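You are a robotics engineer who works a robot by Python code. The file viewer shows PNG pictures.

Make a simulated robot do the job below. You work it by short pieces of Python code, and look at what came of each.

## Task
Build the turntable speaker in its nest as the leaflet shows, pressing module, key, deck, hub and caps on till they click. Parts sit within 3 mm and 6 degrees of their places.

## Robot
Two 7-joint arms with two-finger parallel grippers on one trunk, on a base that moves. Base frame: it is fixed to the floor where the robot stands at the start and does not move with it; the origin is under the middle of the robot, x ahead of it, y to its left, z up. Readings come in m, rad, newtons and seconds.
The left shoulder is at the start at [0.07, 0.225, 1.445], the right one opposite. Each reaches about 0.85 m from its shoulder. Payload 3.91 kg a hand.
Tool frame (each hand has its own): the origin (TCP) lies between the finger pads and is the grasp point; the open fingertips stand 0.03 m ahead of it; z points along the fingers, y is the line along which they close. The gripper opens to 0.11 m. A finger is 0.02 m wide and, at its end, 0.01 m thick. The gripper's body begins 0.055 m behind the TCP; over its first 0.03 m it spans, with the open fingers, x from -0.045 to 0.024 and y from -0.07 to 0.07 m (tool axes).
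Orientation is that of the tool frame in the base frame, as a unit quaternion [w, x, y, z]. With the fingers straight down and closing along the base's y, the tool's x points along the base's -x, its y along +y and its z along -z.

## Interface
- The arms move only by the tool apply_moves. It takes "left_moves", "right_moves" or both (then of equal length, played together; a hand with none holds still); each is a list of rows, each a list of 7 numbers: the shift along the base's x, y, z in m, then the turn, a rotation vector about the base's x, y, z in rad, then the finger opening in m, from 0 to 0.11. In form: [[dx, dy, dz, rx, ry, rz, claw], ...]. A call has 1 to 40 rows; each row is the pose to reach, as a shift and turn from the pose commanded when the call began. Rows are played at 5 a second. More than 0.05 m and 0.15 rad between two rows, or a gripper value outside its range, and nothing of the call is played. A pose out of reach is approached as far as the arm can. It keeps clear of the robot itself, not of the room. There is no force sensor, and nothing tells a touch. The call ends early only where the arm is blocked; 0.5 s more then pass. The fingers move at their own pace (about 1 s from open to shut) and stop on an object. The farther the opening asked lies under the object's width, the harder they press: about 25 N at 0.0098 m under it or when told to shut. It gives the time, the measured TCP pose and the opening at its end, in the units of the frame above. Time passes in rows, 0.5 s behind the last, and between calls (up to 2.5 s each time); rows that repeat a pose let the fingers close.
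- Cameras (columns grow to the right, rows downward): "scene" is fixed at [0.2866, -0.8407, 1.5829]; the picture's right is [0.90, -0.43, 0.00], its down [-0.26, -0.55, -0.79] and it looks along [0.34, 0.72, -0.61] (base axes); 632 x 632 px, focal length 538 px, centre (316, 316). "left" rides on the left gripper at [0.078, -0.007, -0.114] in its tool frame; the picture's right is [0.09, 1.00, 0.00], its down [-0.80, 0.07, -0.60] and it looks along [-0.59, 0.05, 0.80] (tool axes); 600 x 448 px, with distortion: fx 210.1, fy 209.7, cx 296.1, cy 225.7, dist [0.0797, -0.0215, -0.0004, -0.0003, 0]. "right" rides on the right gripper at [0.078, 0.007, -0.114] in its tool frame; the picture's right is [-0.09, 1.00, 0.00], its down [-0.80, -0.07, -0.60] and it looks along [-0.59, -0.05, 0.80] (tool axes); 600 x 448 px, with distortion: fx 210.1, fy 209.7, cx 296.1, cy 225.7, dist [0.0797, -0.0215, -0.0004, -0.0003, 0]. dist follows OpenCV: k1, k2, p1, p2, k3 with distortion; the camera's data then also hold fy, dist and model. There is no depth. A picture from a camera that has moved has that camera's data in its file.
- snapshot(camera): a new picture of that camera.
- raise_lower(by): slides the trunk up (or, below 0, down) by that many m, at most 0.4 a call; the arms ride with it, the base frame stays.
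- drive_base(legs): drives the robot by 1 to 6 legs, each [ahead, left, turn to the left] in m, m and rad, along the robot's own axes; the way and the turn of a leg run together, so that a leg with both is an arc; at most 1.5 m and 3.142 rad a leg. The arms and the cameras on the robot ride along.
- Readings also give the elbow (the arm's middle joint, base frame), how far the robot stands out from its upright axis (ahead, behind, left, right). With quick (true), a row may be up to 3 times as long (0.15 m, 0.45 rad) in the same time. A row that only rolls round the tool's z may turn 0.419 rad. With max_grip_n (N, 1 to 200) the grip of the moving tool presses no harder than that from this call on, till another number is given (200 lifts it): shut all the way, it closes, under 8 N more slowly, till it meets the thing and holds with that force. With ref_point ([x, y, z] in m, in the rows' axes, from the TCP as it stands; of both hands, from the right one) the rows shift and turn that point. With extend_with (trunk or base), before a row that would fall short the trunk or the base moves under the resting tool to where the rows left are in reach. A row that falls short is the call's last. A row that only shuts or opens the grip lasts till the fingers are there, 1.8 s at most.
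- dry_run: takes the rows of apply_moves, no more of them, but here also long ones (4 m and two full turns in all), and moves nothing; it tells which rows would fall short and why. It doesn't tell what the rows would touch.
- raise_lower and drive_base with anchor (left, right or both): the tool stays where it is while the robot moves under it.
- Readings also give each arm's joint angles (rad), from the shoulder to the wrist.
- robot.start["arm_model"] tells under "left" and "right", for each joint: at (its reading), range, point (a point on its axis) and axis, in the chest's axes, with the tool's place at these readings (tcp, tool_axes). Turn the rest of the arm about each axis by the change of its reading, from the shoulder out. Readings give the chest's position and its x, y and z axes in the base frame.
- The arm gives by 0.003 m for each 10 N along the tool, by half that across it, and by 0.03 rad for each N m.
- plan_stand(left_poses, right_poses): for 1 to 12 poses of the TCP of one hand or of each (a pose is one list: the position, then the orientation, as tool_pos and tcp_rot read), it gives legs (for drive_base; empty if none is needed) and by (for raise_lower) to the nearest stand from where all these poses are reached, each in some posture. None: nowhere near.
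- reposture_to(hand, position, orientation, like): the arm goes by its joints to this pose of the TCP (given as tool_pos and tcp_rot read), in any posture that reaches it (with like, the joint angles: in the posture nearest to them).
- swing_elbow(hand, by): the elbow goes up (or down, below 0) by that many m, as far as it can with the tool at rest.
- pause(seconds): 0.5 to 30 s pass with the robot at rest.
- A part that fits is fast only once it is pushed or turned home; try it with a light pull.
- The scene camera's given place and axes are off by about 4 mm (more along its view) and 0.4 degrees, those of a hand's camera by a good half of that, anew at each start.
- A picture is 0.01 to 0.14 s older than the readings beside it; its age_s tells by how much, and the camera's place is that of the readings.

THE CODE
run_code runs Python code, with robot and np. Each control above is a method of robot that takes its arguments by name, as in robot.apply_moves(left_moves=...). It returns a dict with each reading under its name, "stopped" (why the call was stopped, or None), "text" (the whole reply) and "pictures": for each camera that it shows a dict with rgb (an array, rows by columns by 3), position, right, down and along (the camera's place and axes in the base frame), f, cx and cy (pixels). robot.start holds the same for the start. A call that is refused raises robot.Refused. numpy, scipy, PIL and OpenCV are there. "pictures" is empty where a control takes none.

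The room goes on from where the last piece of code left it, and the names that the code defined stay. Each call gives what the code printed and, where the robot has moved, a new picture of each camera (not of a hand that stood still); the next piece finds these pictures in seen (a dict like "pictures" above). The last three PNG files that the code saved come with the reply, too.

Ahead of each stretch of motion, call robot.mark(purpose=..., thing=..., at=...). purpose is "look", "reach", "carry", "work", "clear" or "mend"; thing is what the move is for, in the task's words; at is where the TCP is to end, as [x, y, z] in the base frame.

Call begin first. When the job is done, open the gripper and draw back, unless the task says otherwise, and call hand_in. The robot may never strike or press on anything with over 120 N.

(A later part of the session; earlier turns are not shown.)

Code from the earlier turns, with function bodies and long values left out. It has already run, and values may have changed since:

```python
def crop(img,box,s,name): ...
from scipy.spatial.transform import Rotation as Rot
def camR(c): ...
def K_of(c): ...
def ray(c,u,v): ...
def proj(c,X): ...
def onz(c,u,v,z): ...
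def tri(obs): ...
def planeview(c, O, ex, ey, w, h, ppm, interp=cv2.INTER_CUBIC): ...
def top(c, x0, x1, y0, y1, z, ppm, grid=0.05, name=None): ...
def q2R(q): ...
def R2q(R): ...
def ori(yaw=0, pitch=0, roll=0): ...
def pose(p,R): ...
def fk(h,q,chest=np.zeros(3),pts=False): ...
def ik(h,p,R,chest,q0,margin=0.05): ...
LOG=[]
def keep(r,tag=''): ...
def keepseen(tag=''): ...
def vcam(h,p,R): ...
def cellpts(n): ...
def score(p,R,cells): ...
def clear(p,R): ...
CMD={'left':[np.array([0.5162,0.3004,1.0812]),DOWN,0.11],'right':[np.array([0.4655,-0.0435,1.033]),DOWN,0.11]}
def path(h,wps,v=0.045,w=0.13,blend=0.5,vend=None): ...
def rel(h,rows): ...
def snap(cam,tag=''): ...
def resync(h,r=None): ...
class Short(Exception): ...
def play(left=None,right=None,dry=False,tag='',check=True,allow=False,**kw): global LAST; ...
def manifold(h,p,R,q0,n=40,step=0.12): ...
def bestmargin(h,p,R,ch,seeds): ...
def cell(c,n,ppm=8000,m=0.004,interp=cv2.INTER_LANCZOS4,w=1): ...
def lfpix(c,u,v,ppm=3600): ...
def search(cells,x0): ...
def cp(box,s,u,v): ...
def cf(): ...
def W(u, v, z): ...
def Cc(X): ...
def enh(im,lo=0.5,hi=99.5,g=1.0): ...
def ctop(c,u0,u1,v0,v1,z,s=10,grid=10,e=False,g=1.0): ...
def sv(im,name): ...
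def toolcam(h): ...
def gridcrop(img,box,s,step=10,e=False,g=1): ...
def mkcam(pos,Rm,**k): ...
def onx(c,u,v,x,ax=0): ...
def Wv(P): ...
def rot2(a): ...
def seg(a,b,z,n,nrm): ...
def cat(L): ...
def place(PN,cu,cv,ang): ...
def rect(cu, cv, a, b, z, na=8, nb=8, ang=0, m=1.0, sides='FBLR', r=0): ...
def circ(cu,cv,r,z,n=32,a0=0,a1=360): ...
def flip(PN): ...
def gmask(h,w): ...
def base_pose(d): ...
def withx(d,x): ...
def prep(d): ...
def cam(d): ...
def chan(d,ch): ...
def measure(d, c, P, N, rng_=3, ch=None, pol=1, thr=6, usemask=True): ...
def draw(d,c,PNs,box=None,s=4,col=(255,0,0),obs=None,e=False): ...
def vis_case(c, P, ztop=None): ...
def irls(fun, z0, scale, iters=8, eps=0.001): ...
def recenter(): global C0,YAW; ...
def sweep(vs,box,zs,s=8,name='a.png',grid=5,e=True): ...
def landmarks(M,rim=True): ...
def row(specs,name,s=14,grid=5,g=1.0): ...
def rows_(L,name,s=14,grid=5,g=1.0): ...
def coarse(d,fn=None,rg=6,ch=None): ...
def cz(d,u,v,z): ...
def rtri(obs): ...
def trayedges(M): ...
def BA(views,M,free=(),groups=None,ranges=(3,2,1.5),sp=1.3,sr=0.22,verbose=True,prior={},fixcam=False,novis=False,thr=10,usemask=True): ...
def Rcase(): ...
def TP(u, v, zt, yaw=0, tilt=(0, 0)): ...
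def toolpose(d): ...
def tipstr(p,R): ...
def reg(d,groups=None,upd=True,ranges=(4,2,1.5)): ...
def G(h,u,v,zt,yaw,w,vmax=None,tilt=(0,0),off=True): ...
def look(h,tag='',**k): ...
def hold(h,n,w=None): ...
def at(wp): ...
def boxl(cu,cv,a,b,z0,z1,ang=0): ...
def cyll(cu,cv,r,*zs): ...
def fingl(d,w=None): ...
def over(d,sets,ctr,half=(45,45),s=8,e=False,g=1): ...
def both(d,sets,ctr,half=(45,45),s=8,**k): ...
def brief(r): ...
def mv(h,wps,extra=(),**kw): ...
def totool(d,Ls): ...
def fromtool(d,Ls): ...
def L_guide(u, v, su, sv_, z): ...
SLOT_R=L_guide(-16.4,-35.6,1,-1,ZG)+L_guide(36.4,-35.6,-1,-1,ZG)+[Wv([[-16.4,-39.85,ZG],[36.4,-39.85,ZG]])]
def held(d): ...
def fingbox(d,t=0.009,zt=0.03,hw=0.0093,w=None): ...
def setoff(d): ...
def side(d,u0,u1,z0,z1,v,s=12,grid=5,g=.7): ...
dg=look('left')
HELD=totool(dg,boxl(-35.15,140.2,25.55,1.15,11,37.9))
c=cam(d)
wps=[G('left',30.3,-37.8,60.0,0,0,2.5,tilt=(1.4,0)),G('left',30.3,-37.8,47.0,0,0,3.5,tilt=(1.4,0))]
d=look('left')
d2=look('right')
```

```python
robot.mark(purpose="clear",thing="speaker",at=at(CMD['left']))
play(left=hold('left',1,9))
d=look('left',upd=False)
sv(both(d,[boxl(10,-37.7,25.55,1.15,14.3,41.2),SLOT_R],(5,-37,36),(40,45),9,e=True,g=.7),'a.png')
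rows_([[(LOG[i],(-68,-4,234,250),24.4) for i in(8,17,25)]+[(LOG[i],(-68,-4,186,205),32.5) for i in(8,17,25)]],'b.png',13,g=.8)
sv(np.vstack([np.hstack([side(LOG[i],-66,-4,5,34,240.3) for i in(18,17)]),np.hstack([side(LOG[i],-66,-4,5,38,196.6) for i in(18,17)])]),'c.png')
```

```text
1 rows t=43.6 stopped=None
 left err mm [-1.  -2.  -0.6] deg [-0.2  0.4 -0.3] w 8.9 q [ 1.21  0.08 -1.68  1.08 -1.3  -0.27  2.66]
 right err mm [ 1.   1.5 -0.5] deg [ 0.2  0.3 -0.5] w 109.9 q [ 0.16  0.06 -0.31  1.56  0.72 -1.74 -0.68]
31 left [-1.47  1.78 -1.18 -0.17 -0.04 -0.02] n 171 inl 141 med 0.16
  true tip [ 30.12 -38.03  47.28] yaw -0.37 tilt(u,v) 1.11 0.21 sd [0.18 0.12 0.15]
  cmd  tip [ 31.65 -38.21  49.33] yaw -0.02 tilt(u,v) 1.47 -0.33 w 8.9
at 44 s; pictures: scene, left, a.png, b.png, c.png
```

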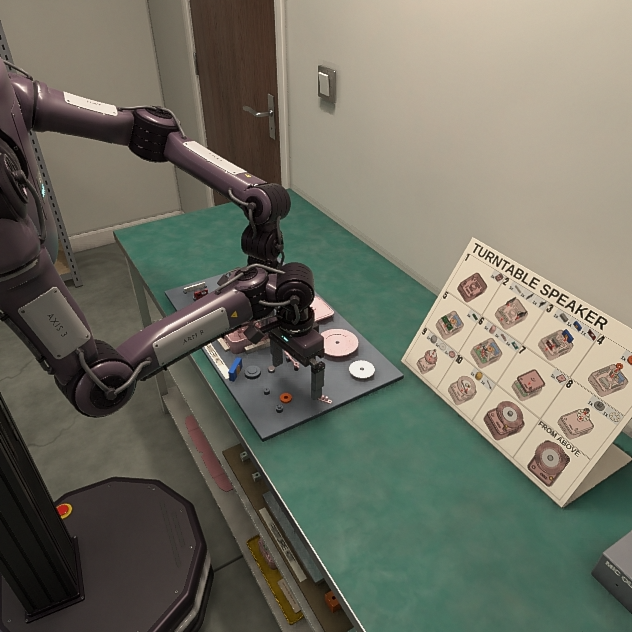

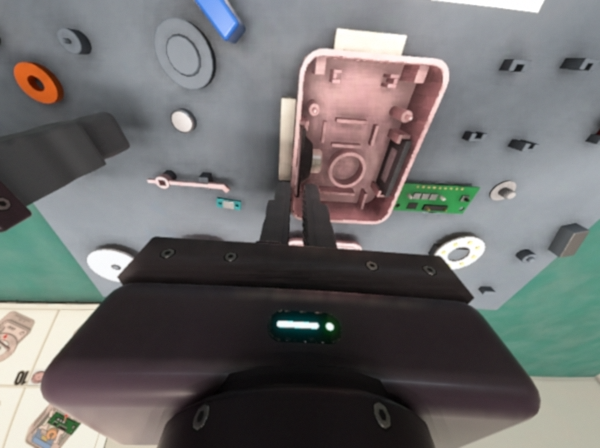

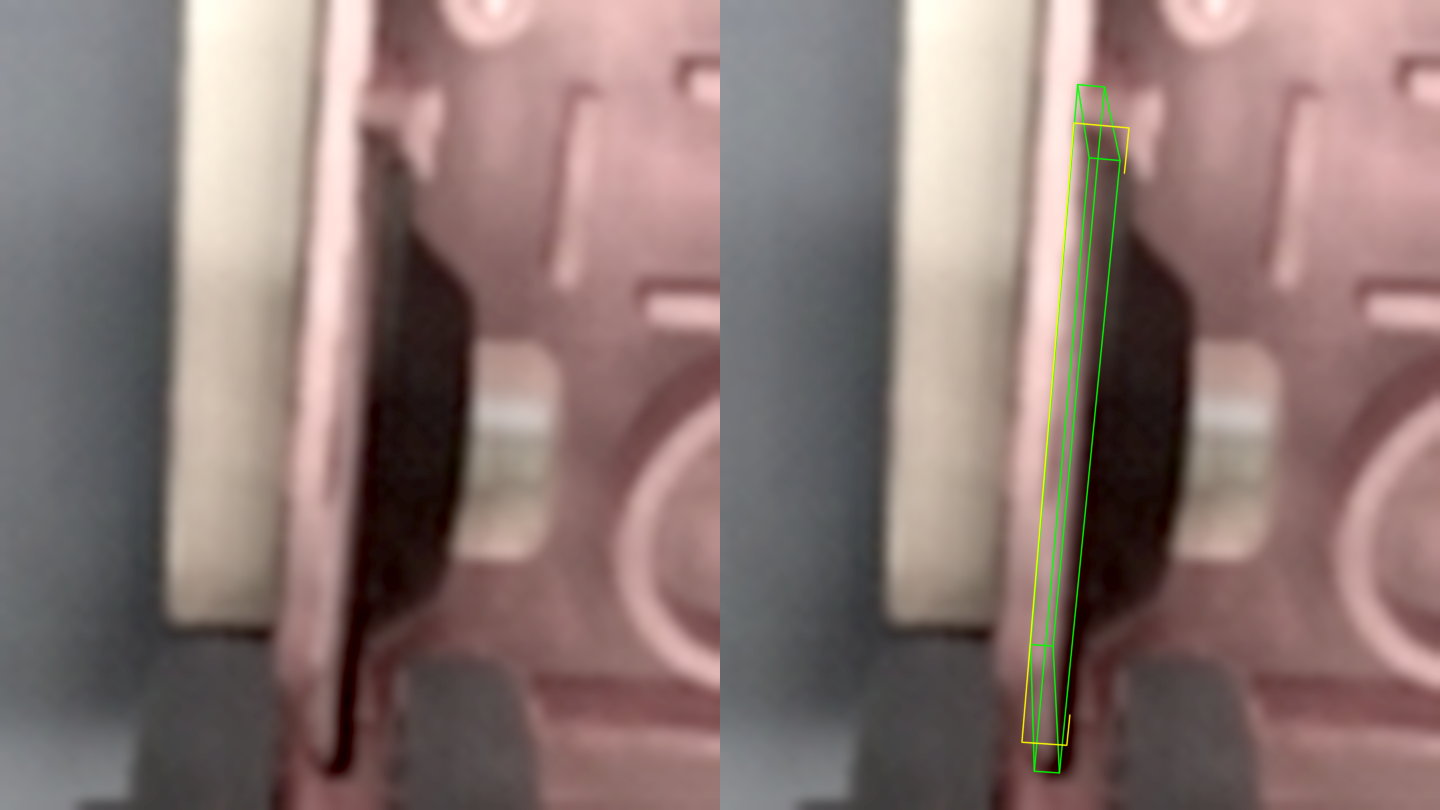

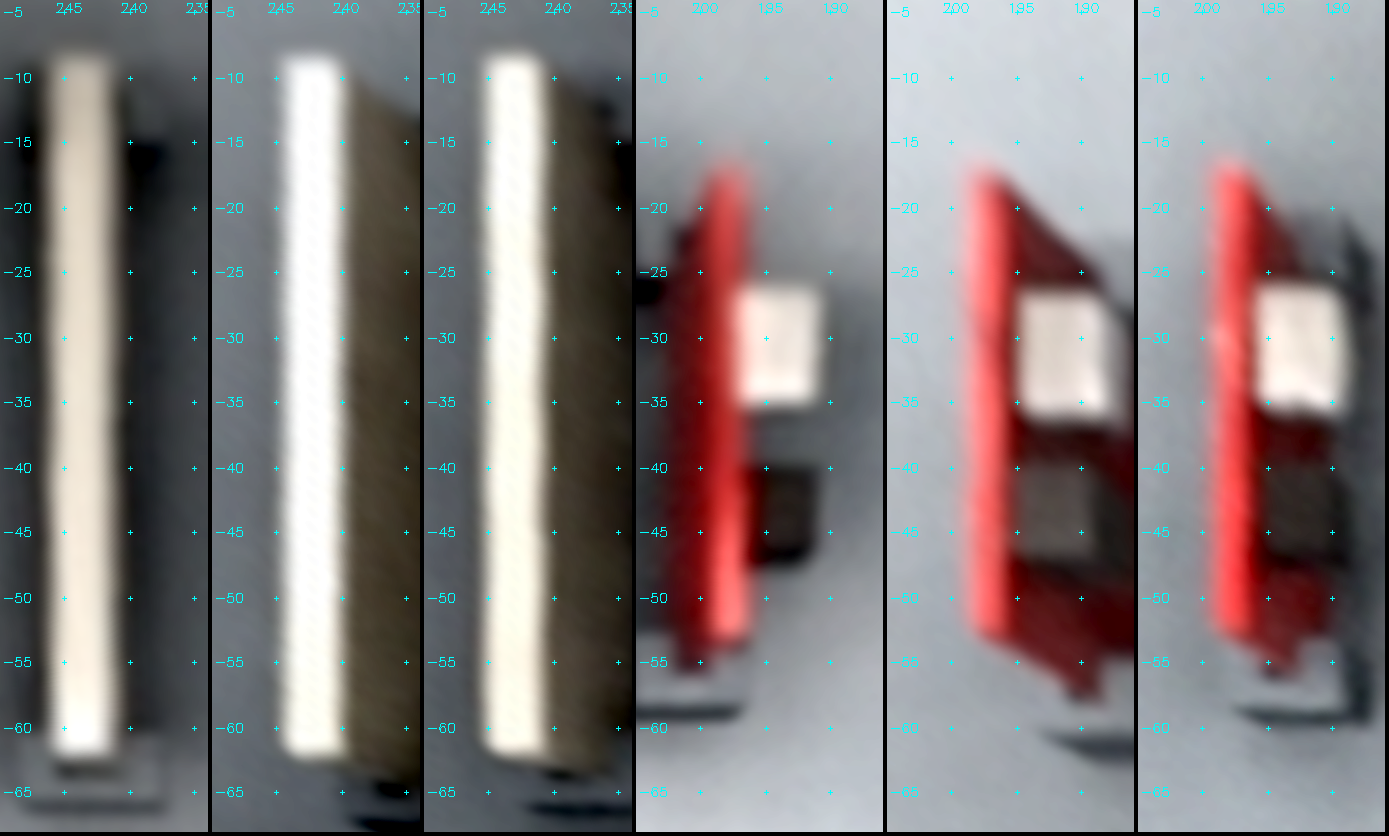

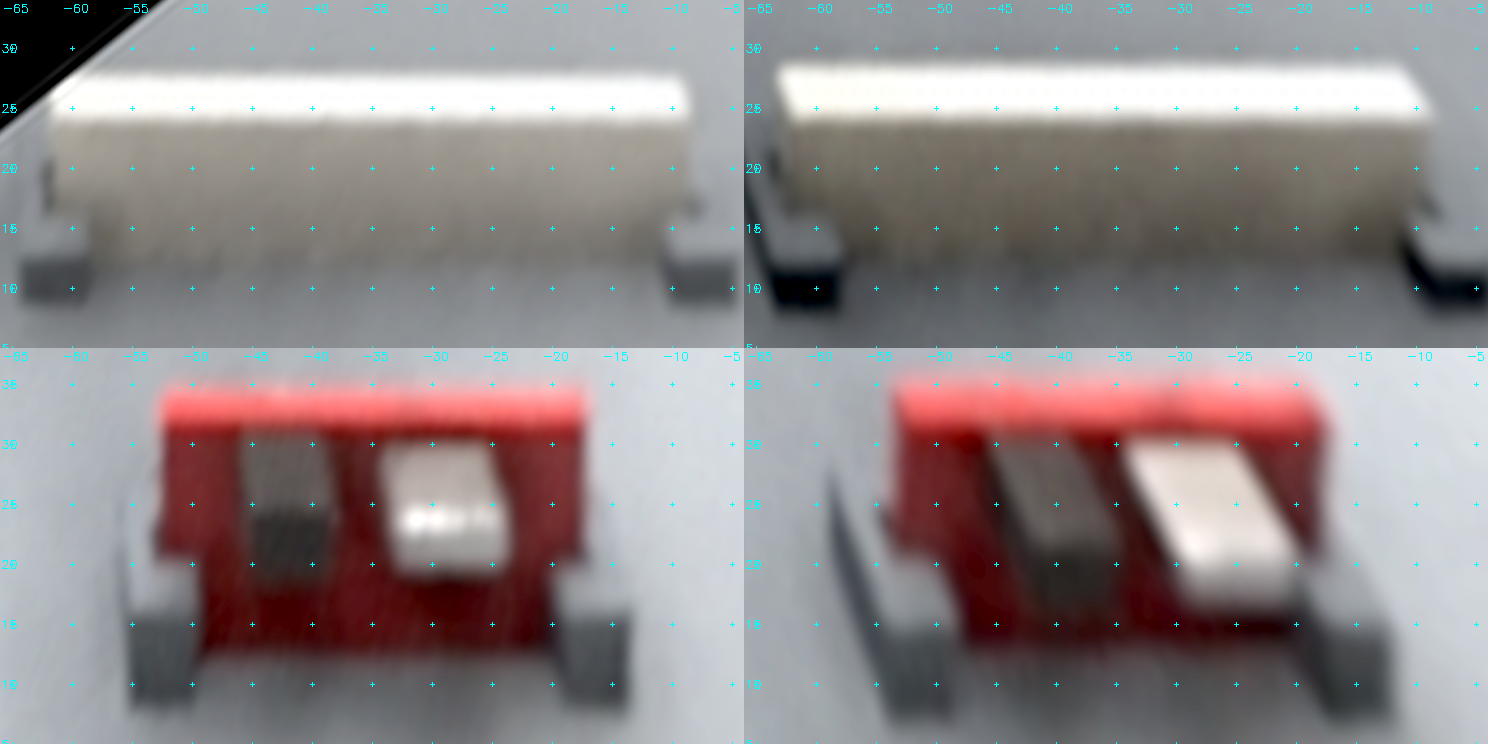

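```python
setoff(LOG[25])
wps=[G('left',30,-37,62,0,9,16),G('left',15,25,68,8,12,40),G('left',-25,190,62,125,14),G('left',-35.2,243.8,48,176,14),G('left',-35.2,243.8,30,180,14,12)]
robot.mark(purpose="reach",thing="light strip",at=at(wps[-1]))
mv('left',wps,blend=0.4,w=0.145)
d=look('left')
STR=boxl(-35.2,243.8,26.6,2,11,22.9)
sv(both(d,[STR,fingl(d)],(-35,243.8,22),(45,50),8,e=True,g=.8),'a.png')
rows_([[(x,(-68,-4,234,254),22.9) for x in(d,LOG[8],LOG[25],LOG[17])]],'b.png',14,g=.8)
```

```text
left off [-0.47 -0.25 -2.5 ] [-0.19  0.29 -0.21]
left hand would fall short: row 6, 7, 8, 9, 10, 11, 12, 13, 14, 15, 16, 17, 18, 19, 20, 21, 22, 23, 24, 25, 26 (row 6: joint 5, 7 at its end (1 is at the shoulder); short by 0.011 m and 0.14 rad; another posture of the arm reaches the last pose; with extend_with the robot looks for a place from which the rows are in reach)
Traceback (most recent call last):
  File "code55", line 5, in <module>
    mv('left',wps,blend=0.4,w=0.145)
    ~~^^^^^^^^^^^^^^^^^^^^^^^^^^^^^^
  File "code41", line 15, in mv
    return play(**{h:rows},**kw)
  File "code13", line 18, in play
    if 'every row is in reach' not in r['text']: print(r['text']); raise Short('dry run')
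                                                                   ^^^^^^^^^^^^^^^^^^^^^^
Short: dry run
at 44 s; pictures: scene
```

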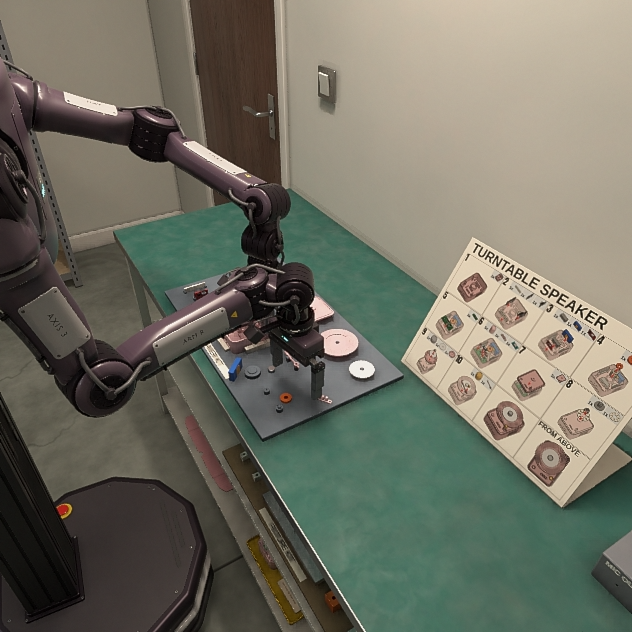

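```python
wps=[G('left',30,-37,62,0,9,16),G('left',15,25,66,0,12,40),G('left',-28,215,58,0,14),G('left',-35.2,243.8,46,0,14,25),G('left',-35.2,243.8,30,0,14,12)]
robot.mark(purpose="reach",thing="light strip",at=at(wps[-1]))
mv('left',wps,blend=0.4,w=0.145)
d=look('left')
STR=boxl(-35.2,243.8,26.6,2,11,22.9)
sv(both(d,[STR,fingl(d)],(-35,243.8,22),(45,50),8,e=True,g=.8),'a.png')
rows_([[(x,(-68,-4,234,254),22.9) for x in(d,LOG[8],LOG[25],LOG[17])]],'b.png',14,g=.8)
```

```text
11 rows t=47.2 stopped=None
 left err mm [-0.2 -0.2  1.3] deg [-0.4  0.1 -0.1] w 13.9 q [ 1.14  1.01 -1.73  1.78 -1.08 -0.33  2.38]
 right err mm [ 1.5  3.3 -0.5] deg [ 0.1  0.2 -0.5] w 109.9 q [ 0.17  0.06 -0.31  1.56  0.72 -1.75 -0.68]
32 left [-0.91  0.35 -1.46 -0.06  0.05 -0.04] n 132 inl 102 med 0.18
  true tip [-35.21 242.03  31.82] yaw -0.00 tilt(u,v) -0.35 -0.09 sd [0.3  0.49 0.28]
  cmd  tip [-34.73 244.05  32.5 ] yaw 0.21 tilt(u,v) 0.16 -0.31 w 13.9
at 47 s; pictures: scene, left, a.png, b.png
```

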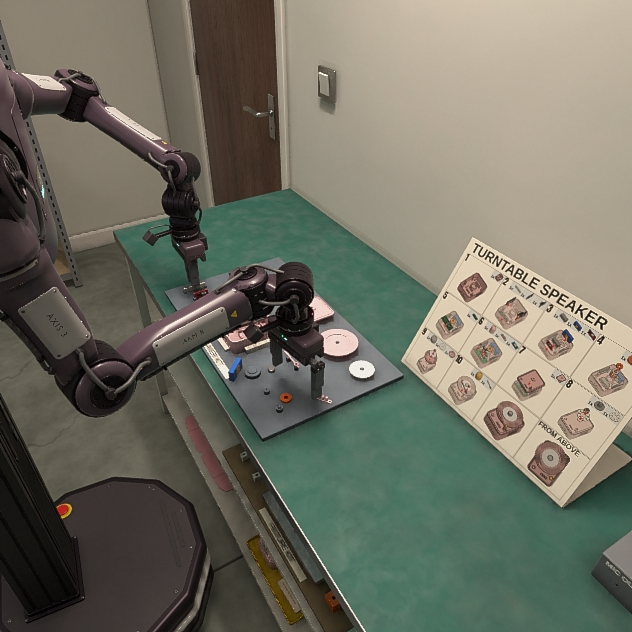

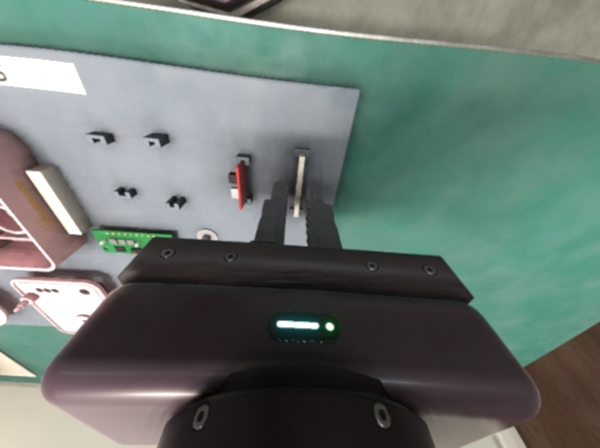

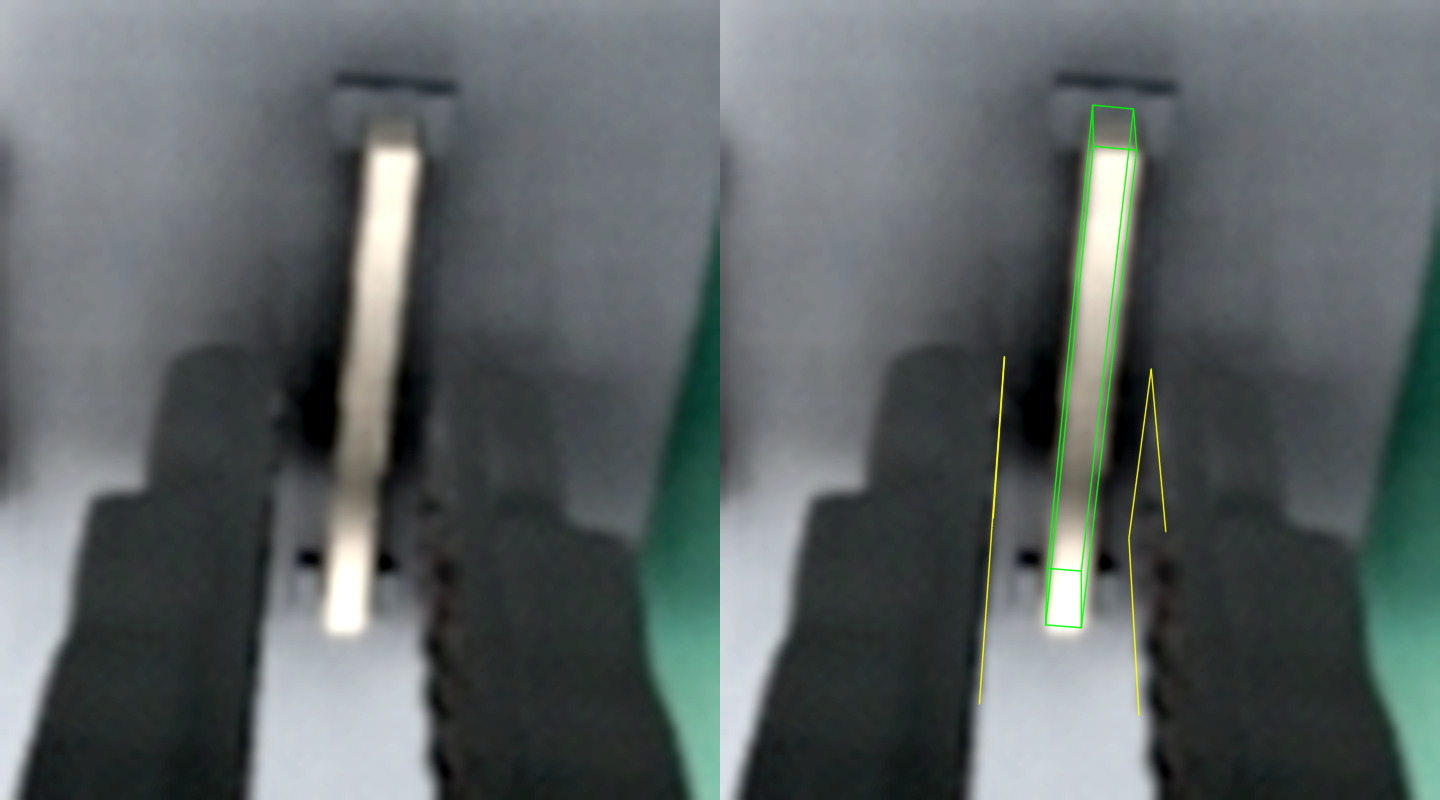

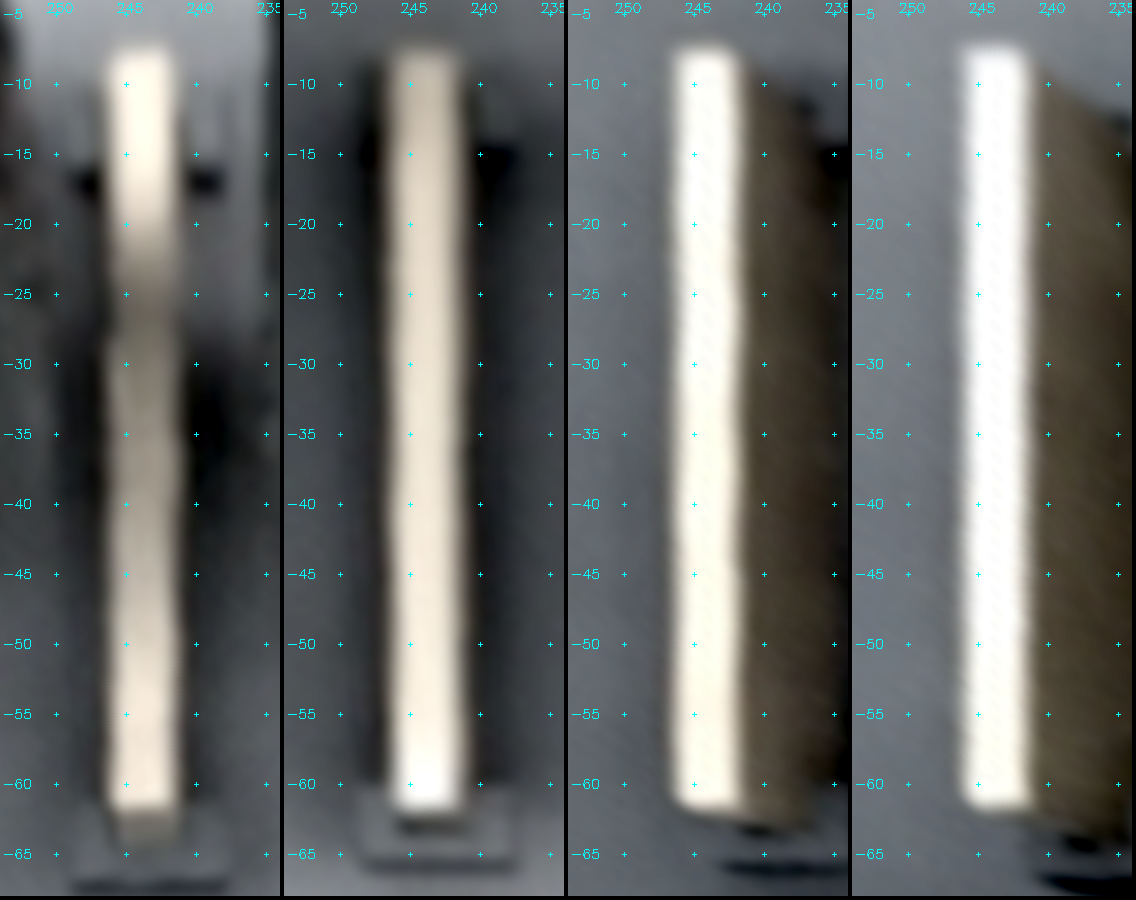

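```python
wp=G('left',-34.6,243.7,19.9,0,11,5)
robot.mark(purpose="reach",thing="light strip",at=at(wp))
mv('left',[wp],extra=[0],blend=0.3,max_grip_n=12)
dg=look('left')
STR=boxl(-34.6,243.9,27,2,11,22.9)
sv(both(dg,[STR,fingl(dg)],(-35,243.8,22),(45,50),8,e=True,g=.8),'a.png')
```

```text
5 rows t=49.4 stopped=None
 left err mm [-2.3 -0.6 -0.5] deg [-0.2 -0.   0. ] w 2.9 q [ 1.12  1.   -1.74  1.75 -1.06 -0.34  2.37]
 right err mm [ 1.5  3.3 -0.4] deg [ 0.1  0.2 -0.5] w 109.9 q [ 0.17  0.06 -0.31  1.56  0.72 -1.75 -0.68]
33 left [ 0.17 -1.06 -1.77 -0.12  0.01  0.01] n 102 inl 74 med 0.15
  true tip [-35.68 243.97  19.7 ] yaw -0.02 tilt(u,v) 0.34 -0.10 sd [0.3  0.51 0.3 ]
  cmd  tip [-34.12 245.72  20.58] yaw 0.22 tilt(u,v) 0.50 -0.22 w 2.9
at 49 s; pictures: scene, left, a.png
```

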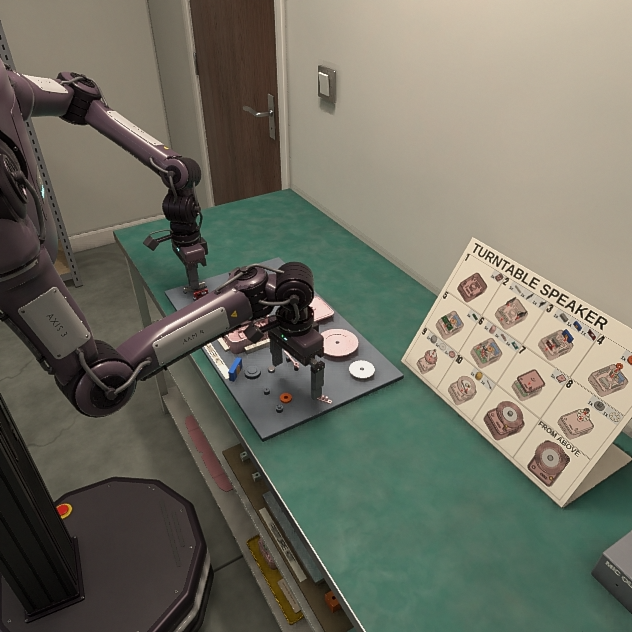

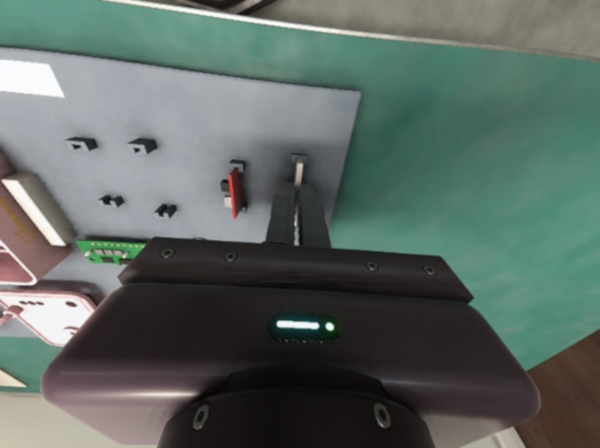

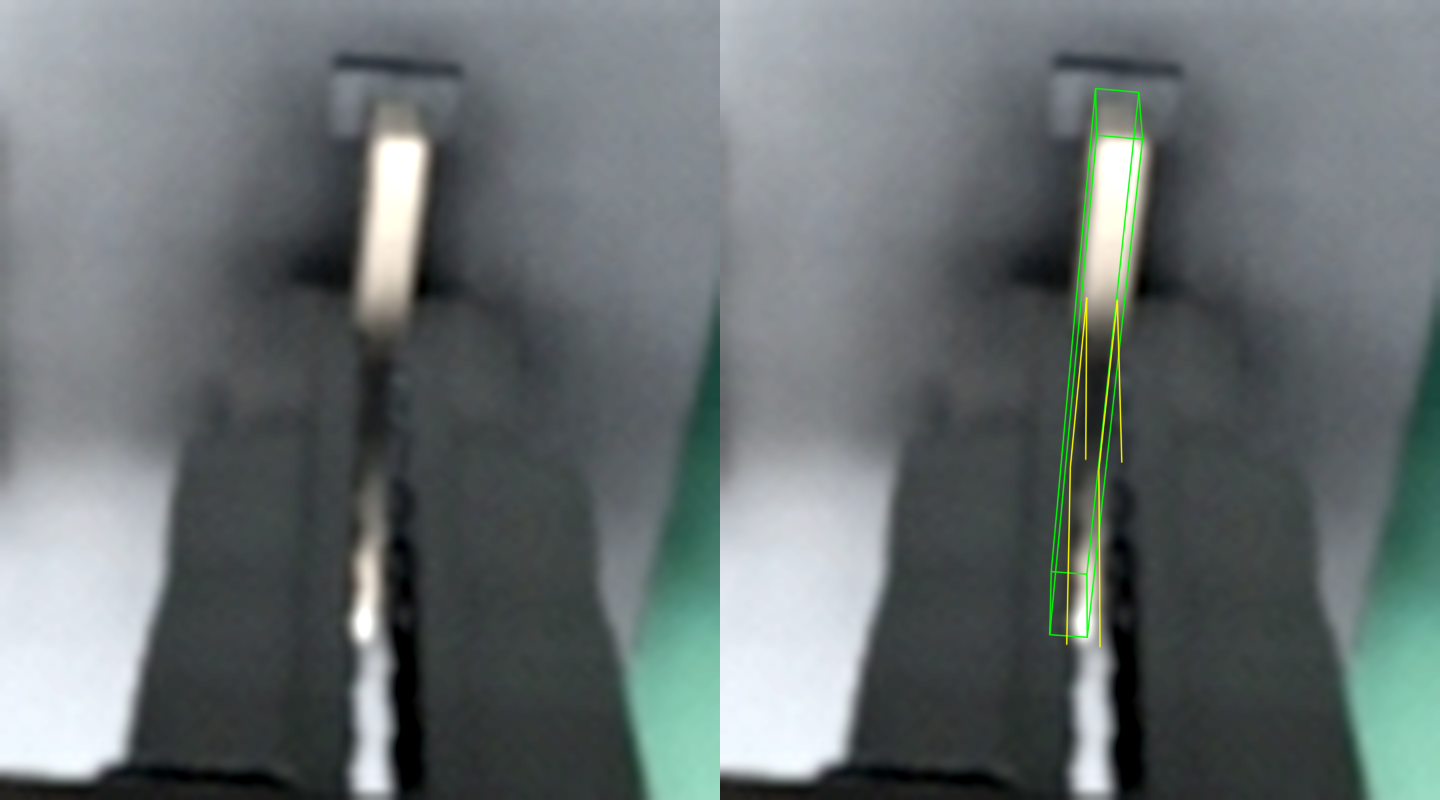

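```python
HELD=totool(dg,boxl(-34.45,244.1,27,2,11,22.9))
wps=[G('left',-35.6,244,33,0,0,10),G('left',-36,225,60,-12,0,25),G('left',-44,25,68,-84,0,35),G('left',-46,1.2,63,-90,0,15),G('left',-46,1.2,50,-90,0,9)]
robot.mark(purpose="carry",thing="light strip",at=at(wps[-1]))
mv('left',wps,blend=0.45)
d=look('left');d2=look('right')
POCK=boxl(-50.1,0,2.55,27.5,28.1,36.1)
def turn(im,k): return np.ascontiguousarray(np.rot90(im,k))
sv(both(d,[held(d),POCK],(-48,0,38),(40,50),9,e=True,g=.8),'a.png')
rows_([[(d,(-60,-34,-42,42),z)] for z in(36.1,28.1)],'b.png',16,g=.8)
```

```text
17 rows t=53.2 stopped=None
 left err mm [-0.2 -1.2  0. ] deg [-0.1  0.2  0.4] w 3.6 q [ 1.28  0.28 -1.85  1.55 -1.21 -0.27  1.37]
 right err mm [-0.3  2.   0.5] deg [ 0.2  0.3 -0.5] w 109.9 q [ 0.16  0.06 -0.31  1.56  0.72 -1.74 -0.68]
34 left [ 0.21  0.24 -2.36 -0.22  0.19 -0.03] n 240 inl 226 med 0.13
  true tip [-44.59   2.04  49.57] yaw -89.61 tilt(u,v) 0.10 0.32 sd [0.26 0.31 0.16]
  cmd  tip [-44.44   2.95  50.87] yaw -89.76 tilt(u,v) 0.16 -0.12 w 3.6
35 right [ 1.44  1.35 -3.49 -0.16 -0.04 -0.05] n 189 inl 159 med 0.16
  true tip [   6.15 -211.86   47.33] yaw 9.61 tilt(u,v) 0.04 0.43 sd [0.34 0.27 0.17]
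  cmd  tip [   5. -215.   50.] yaw 10.00 tilt(u,v) -0.00 0.00 w 109.9
held centre [-44.49   0.82  46.81] min [-46.75 -26.21  40.75] max [-42.22  27.85  52.88]
at 53 s; pictures: scene, left, a.png, b.png
```

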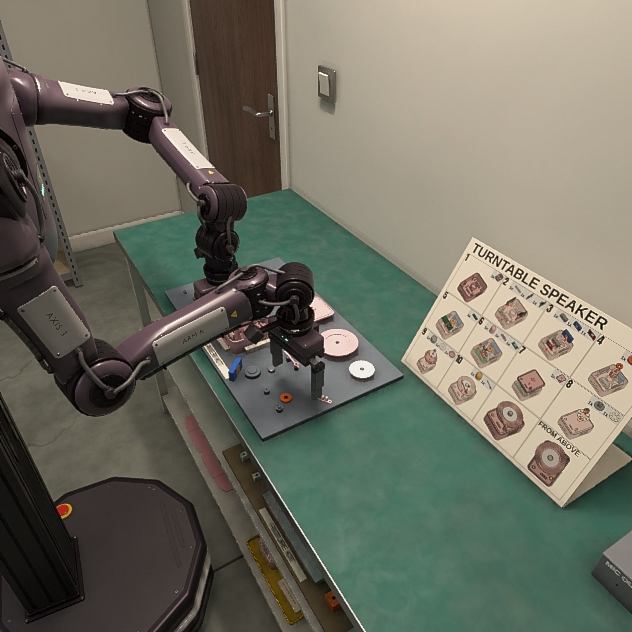

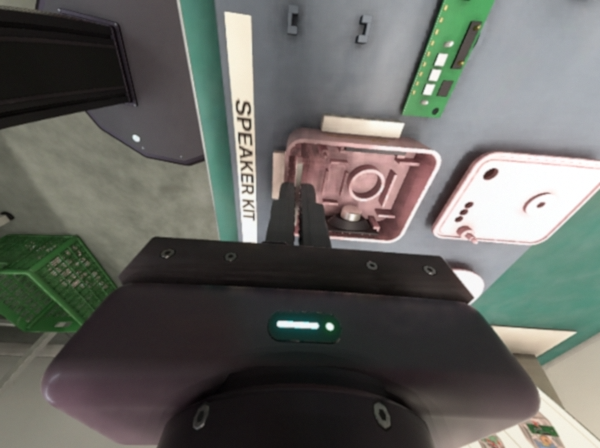

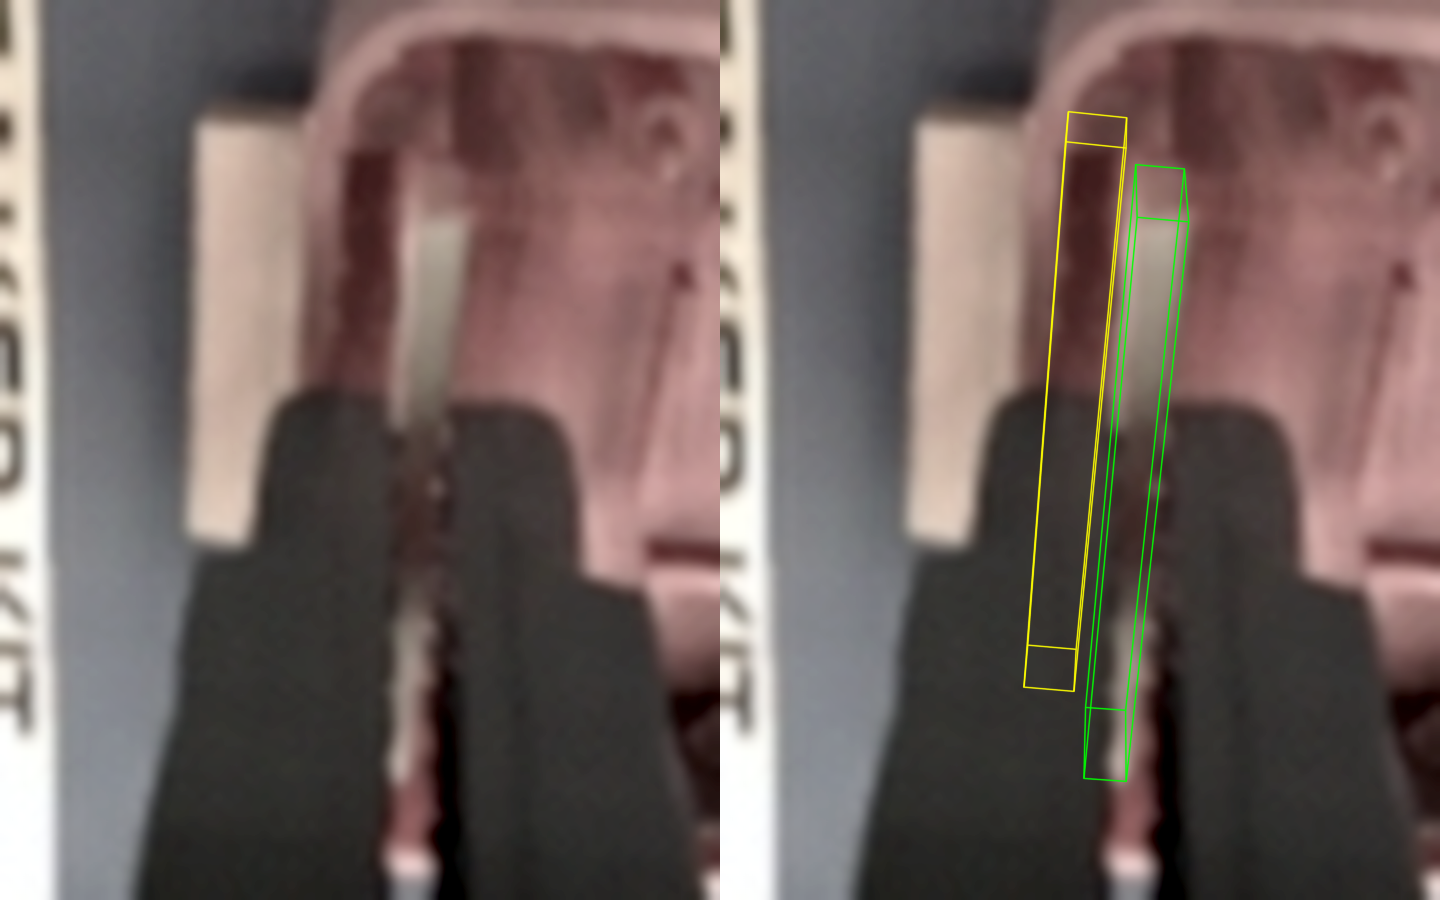

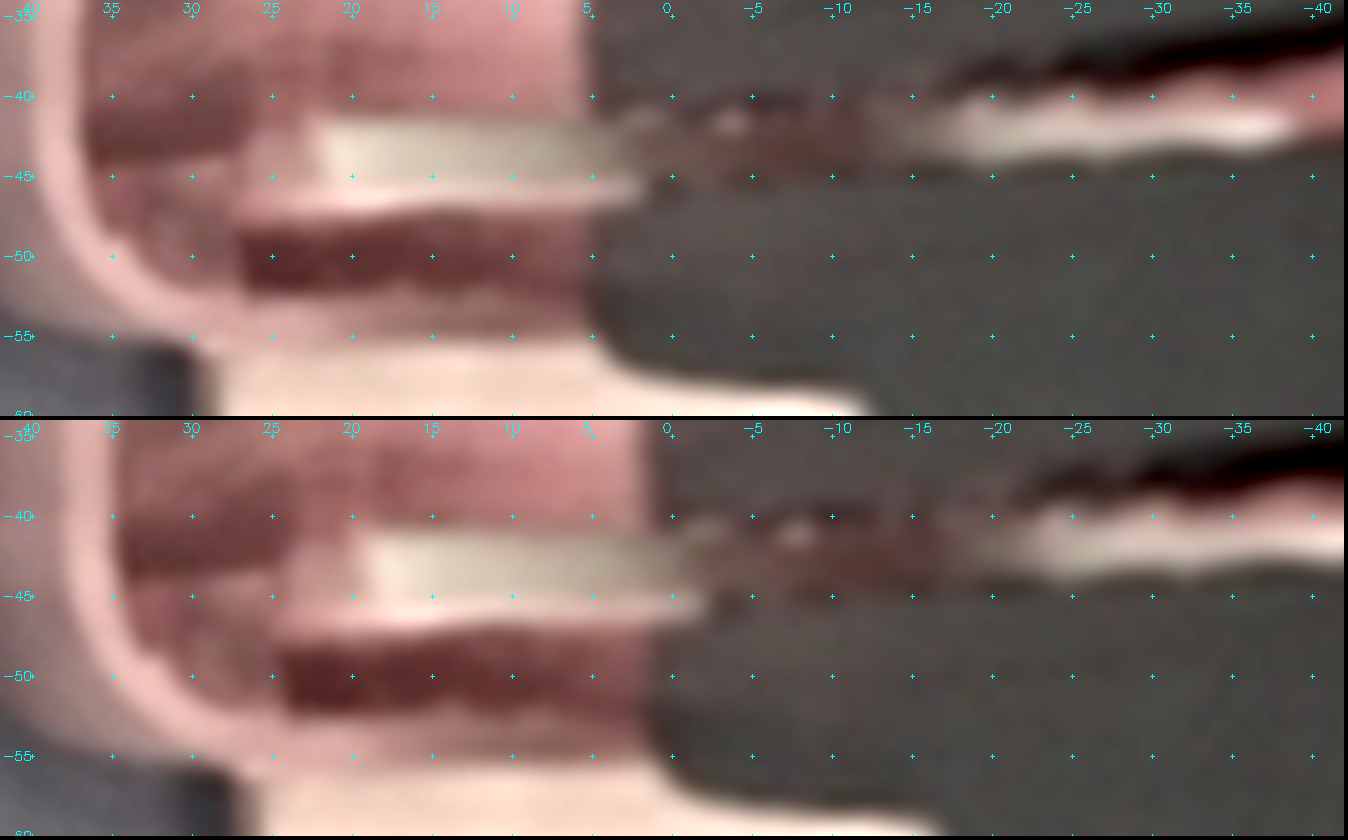

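```python
wps=[G('left',-49.8,1.2,48.6,-90,0,2.5),G('left',-49.85,1.2,46.5,-90,0,2)]
robot.mark(purpose="carry",thing="light strip",at=at(wps[-1]))
mv('left',wps,blend=0.25)
d=look('left')
sv(both(d,[held(d),POCK],(-48,0,38),(40,50),9,e=True,g=.8),'a.png')
rows_([[(d,(-60,-34,-42,42),z)] for z in(36.1,49.8)],'b.png',16,g=.8)
```

```text
4 rows t=54.7 stopped=None
 left err mm [-0.5 -0.1  0. ] deg [-0.   0.5  0.2] w 3.6 q [ 1.28  0.28 -1.85  1.57 -1.2  -0.28  1.37]
 right err mm [-0.3  2.   0.4] deg [ 0.2  0.3 -0.5] w 109.9 q [ 0.16  0.06 -0.31  1.56  0.72 -1.74 -0.68]
36 left [ 1.26  0.41 -1.48 -0.13  0.22 -0.03] n 240 inl 226 med 0.13
  true tip [-50.54   2.12  46.22] yaw -90.08 tilt(u,v) 0.11 0.38 sd [0.27 0.3  0.17]
  cmd  tip [-49.7   2.1  47.8] yaw -90.15 tilt(u,v) 0.07 -0.44 w 3.6
held centre [-50.45   0.9   43.46] min [-52.55 -26.13  37.39] max [-48.35  27.92  49.53]
at 55 s; pictures: scene, left, a.png, b.png
```

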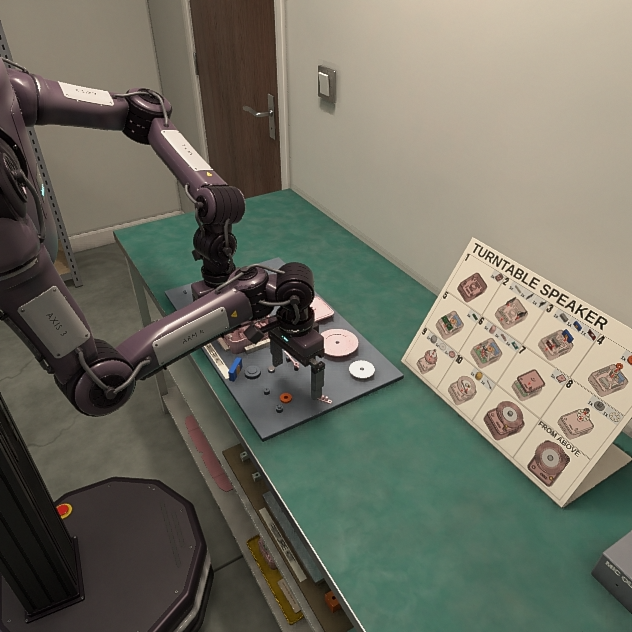

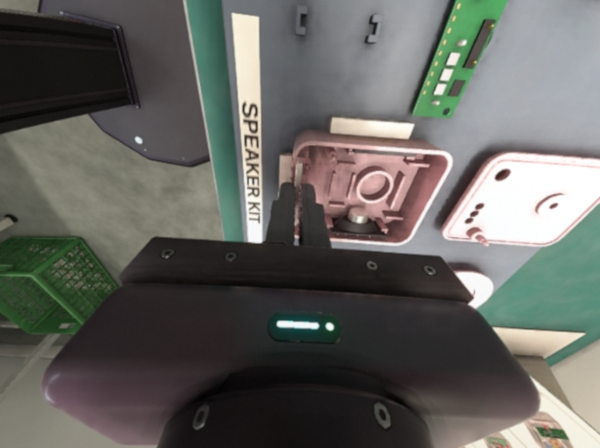

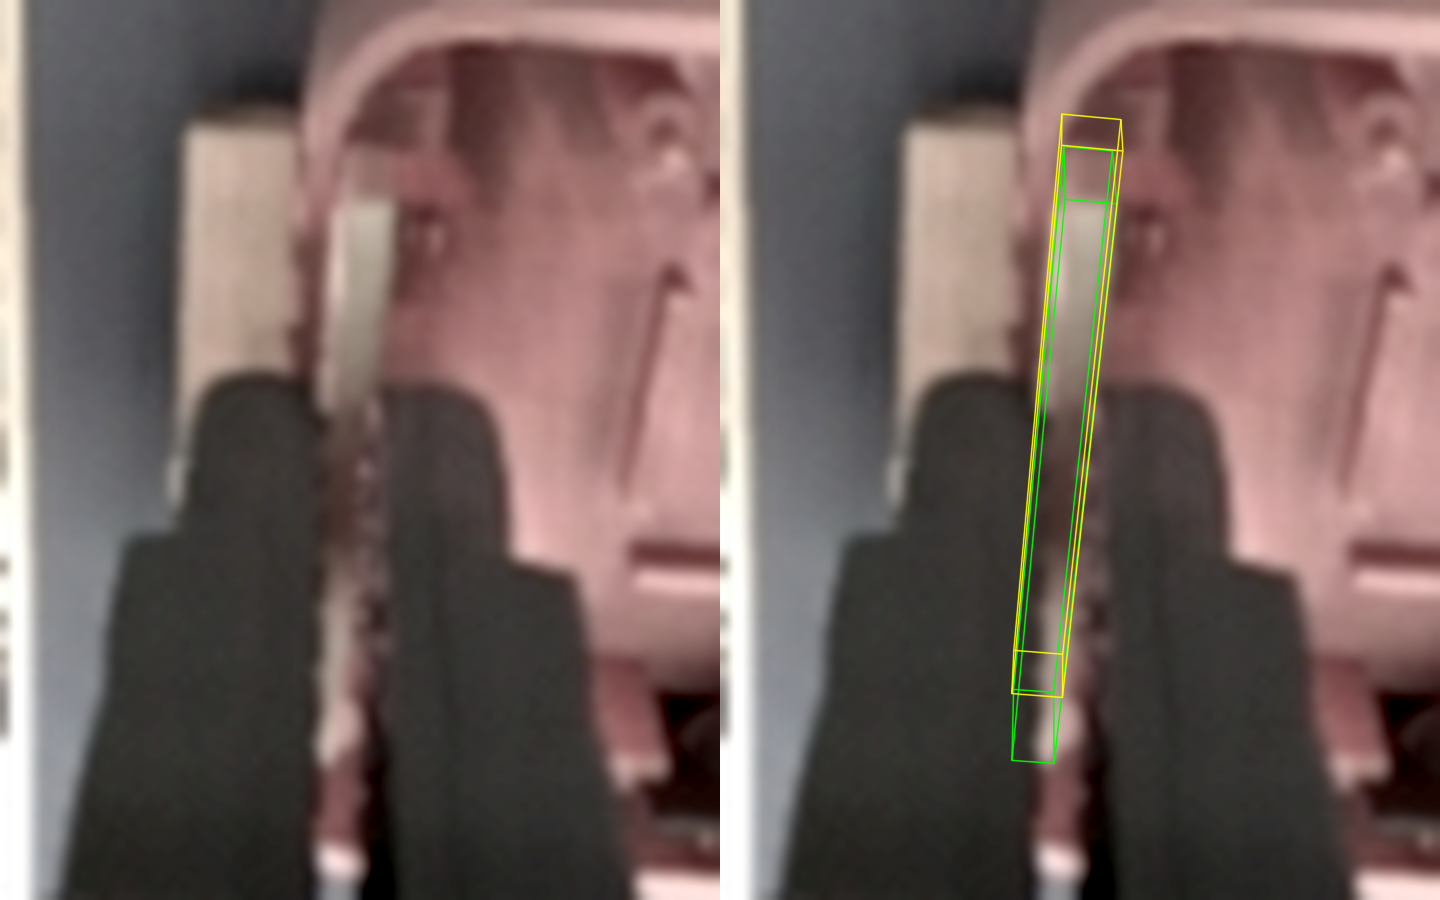

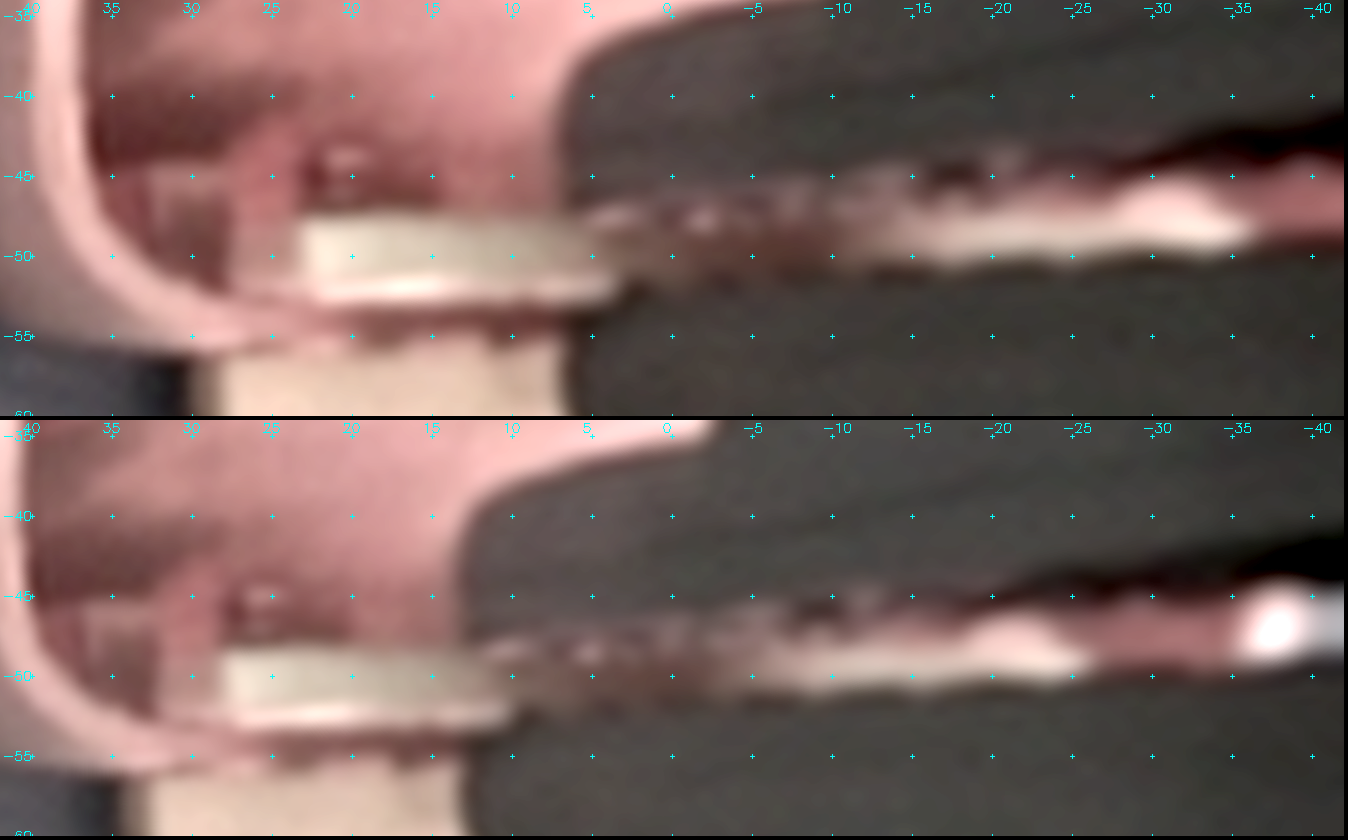

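```python
def nudge(h,du=0,dv=0,dz=0,dyaw=0,w=None,n=2,**kw):
    p,R,w0=CMD[h];dp=Rcase().apply([du,dv,dz])/1000;w=w0 if w is None else w/1000
    rows=[[p+dp*(k+1)/n,Rot.from_euler('z',dyaw*(k+1)/n,degrees=True)*R,w] for k in range(n)]
    return play(**{h:rows},**kw)
nudge('left',du=0.15,dv=-0.95,dz=0.2,n=1)
d=look('left')
sv(both(d,[held(d),POCK],(-48,0,38),(40,50),9,e=True,g=.8),'a.png')
rows_([[(d,(-60,-34,-42,42),z)] for z in(36.1,49.8)],'b.png',16,g=.8)
```

```text
1 rows t=54.9 stopped=None
 left err mm [-0.7  0.9 -0.2] deg [0.  0.4 0.1] w 3.6 q [ 1.28  0.28 -1.85  1.57 -1.2  -0.28  1.37]
 right err mm [-0.2  2.   0.4] deg [ 0.2  0.3 -0.5] w 109.9 q [ 0.16  0.06 -0.31  1.56  0.72 -1.74 -0.68]
37 left [ 1.31  0.41 -1.48 -0.14  0.23 -0.02] n 240 inl 227 med 0.13
  true tip [-50.54   2.13  46.27] yaw -90.08 tilt(u,v) 0.08 0.36 sd [0.28 0.3  0.16]
  cmd  tip [-49.55   1.15  48.  ] yaw -90.15 tilt(u,v) 0.07 -0.44 w 3.6
held centre [-50.45   0.91  43.51] min [-52.55 -26.11  37.45] max [-48.35  27.93  49.56]
at 55 s; pictures: scene, a.png, b.png
```

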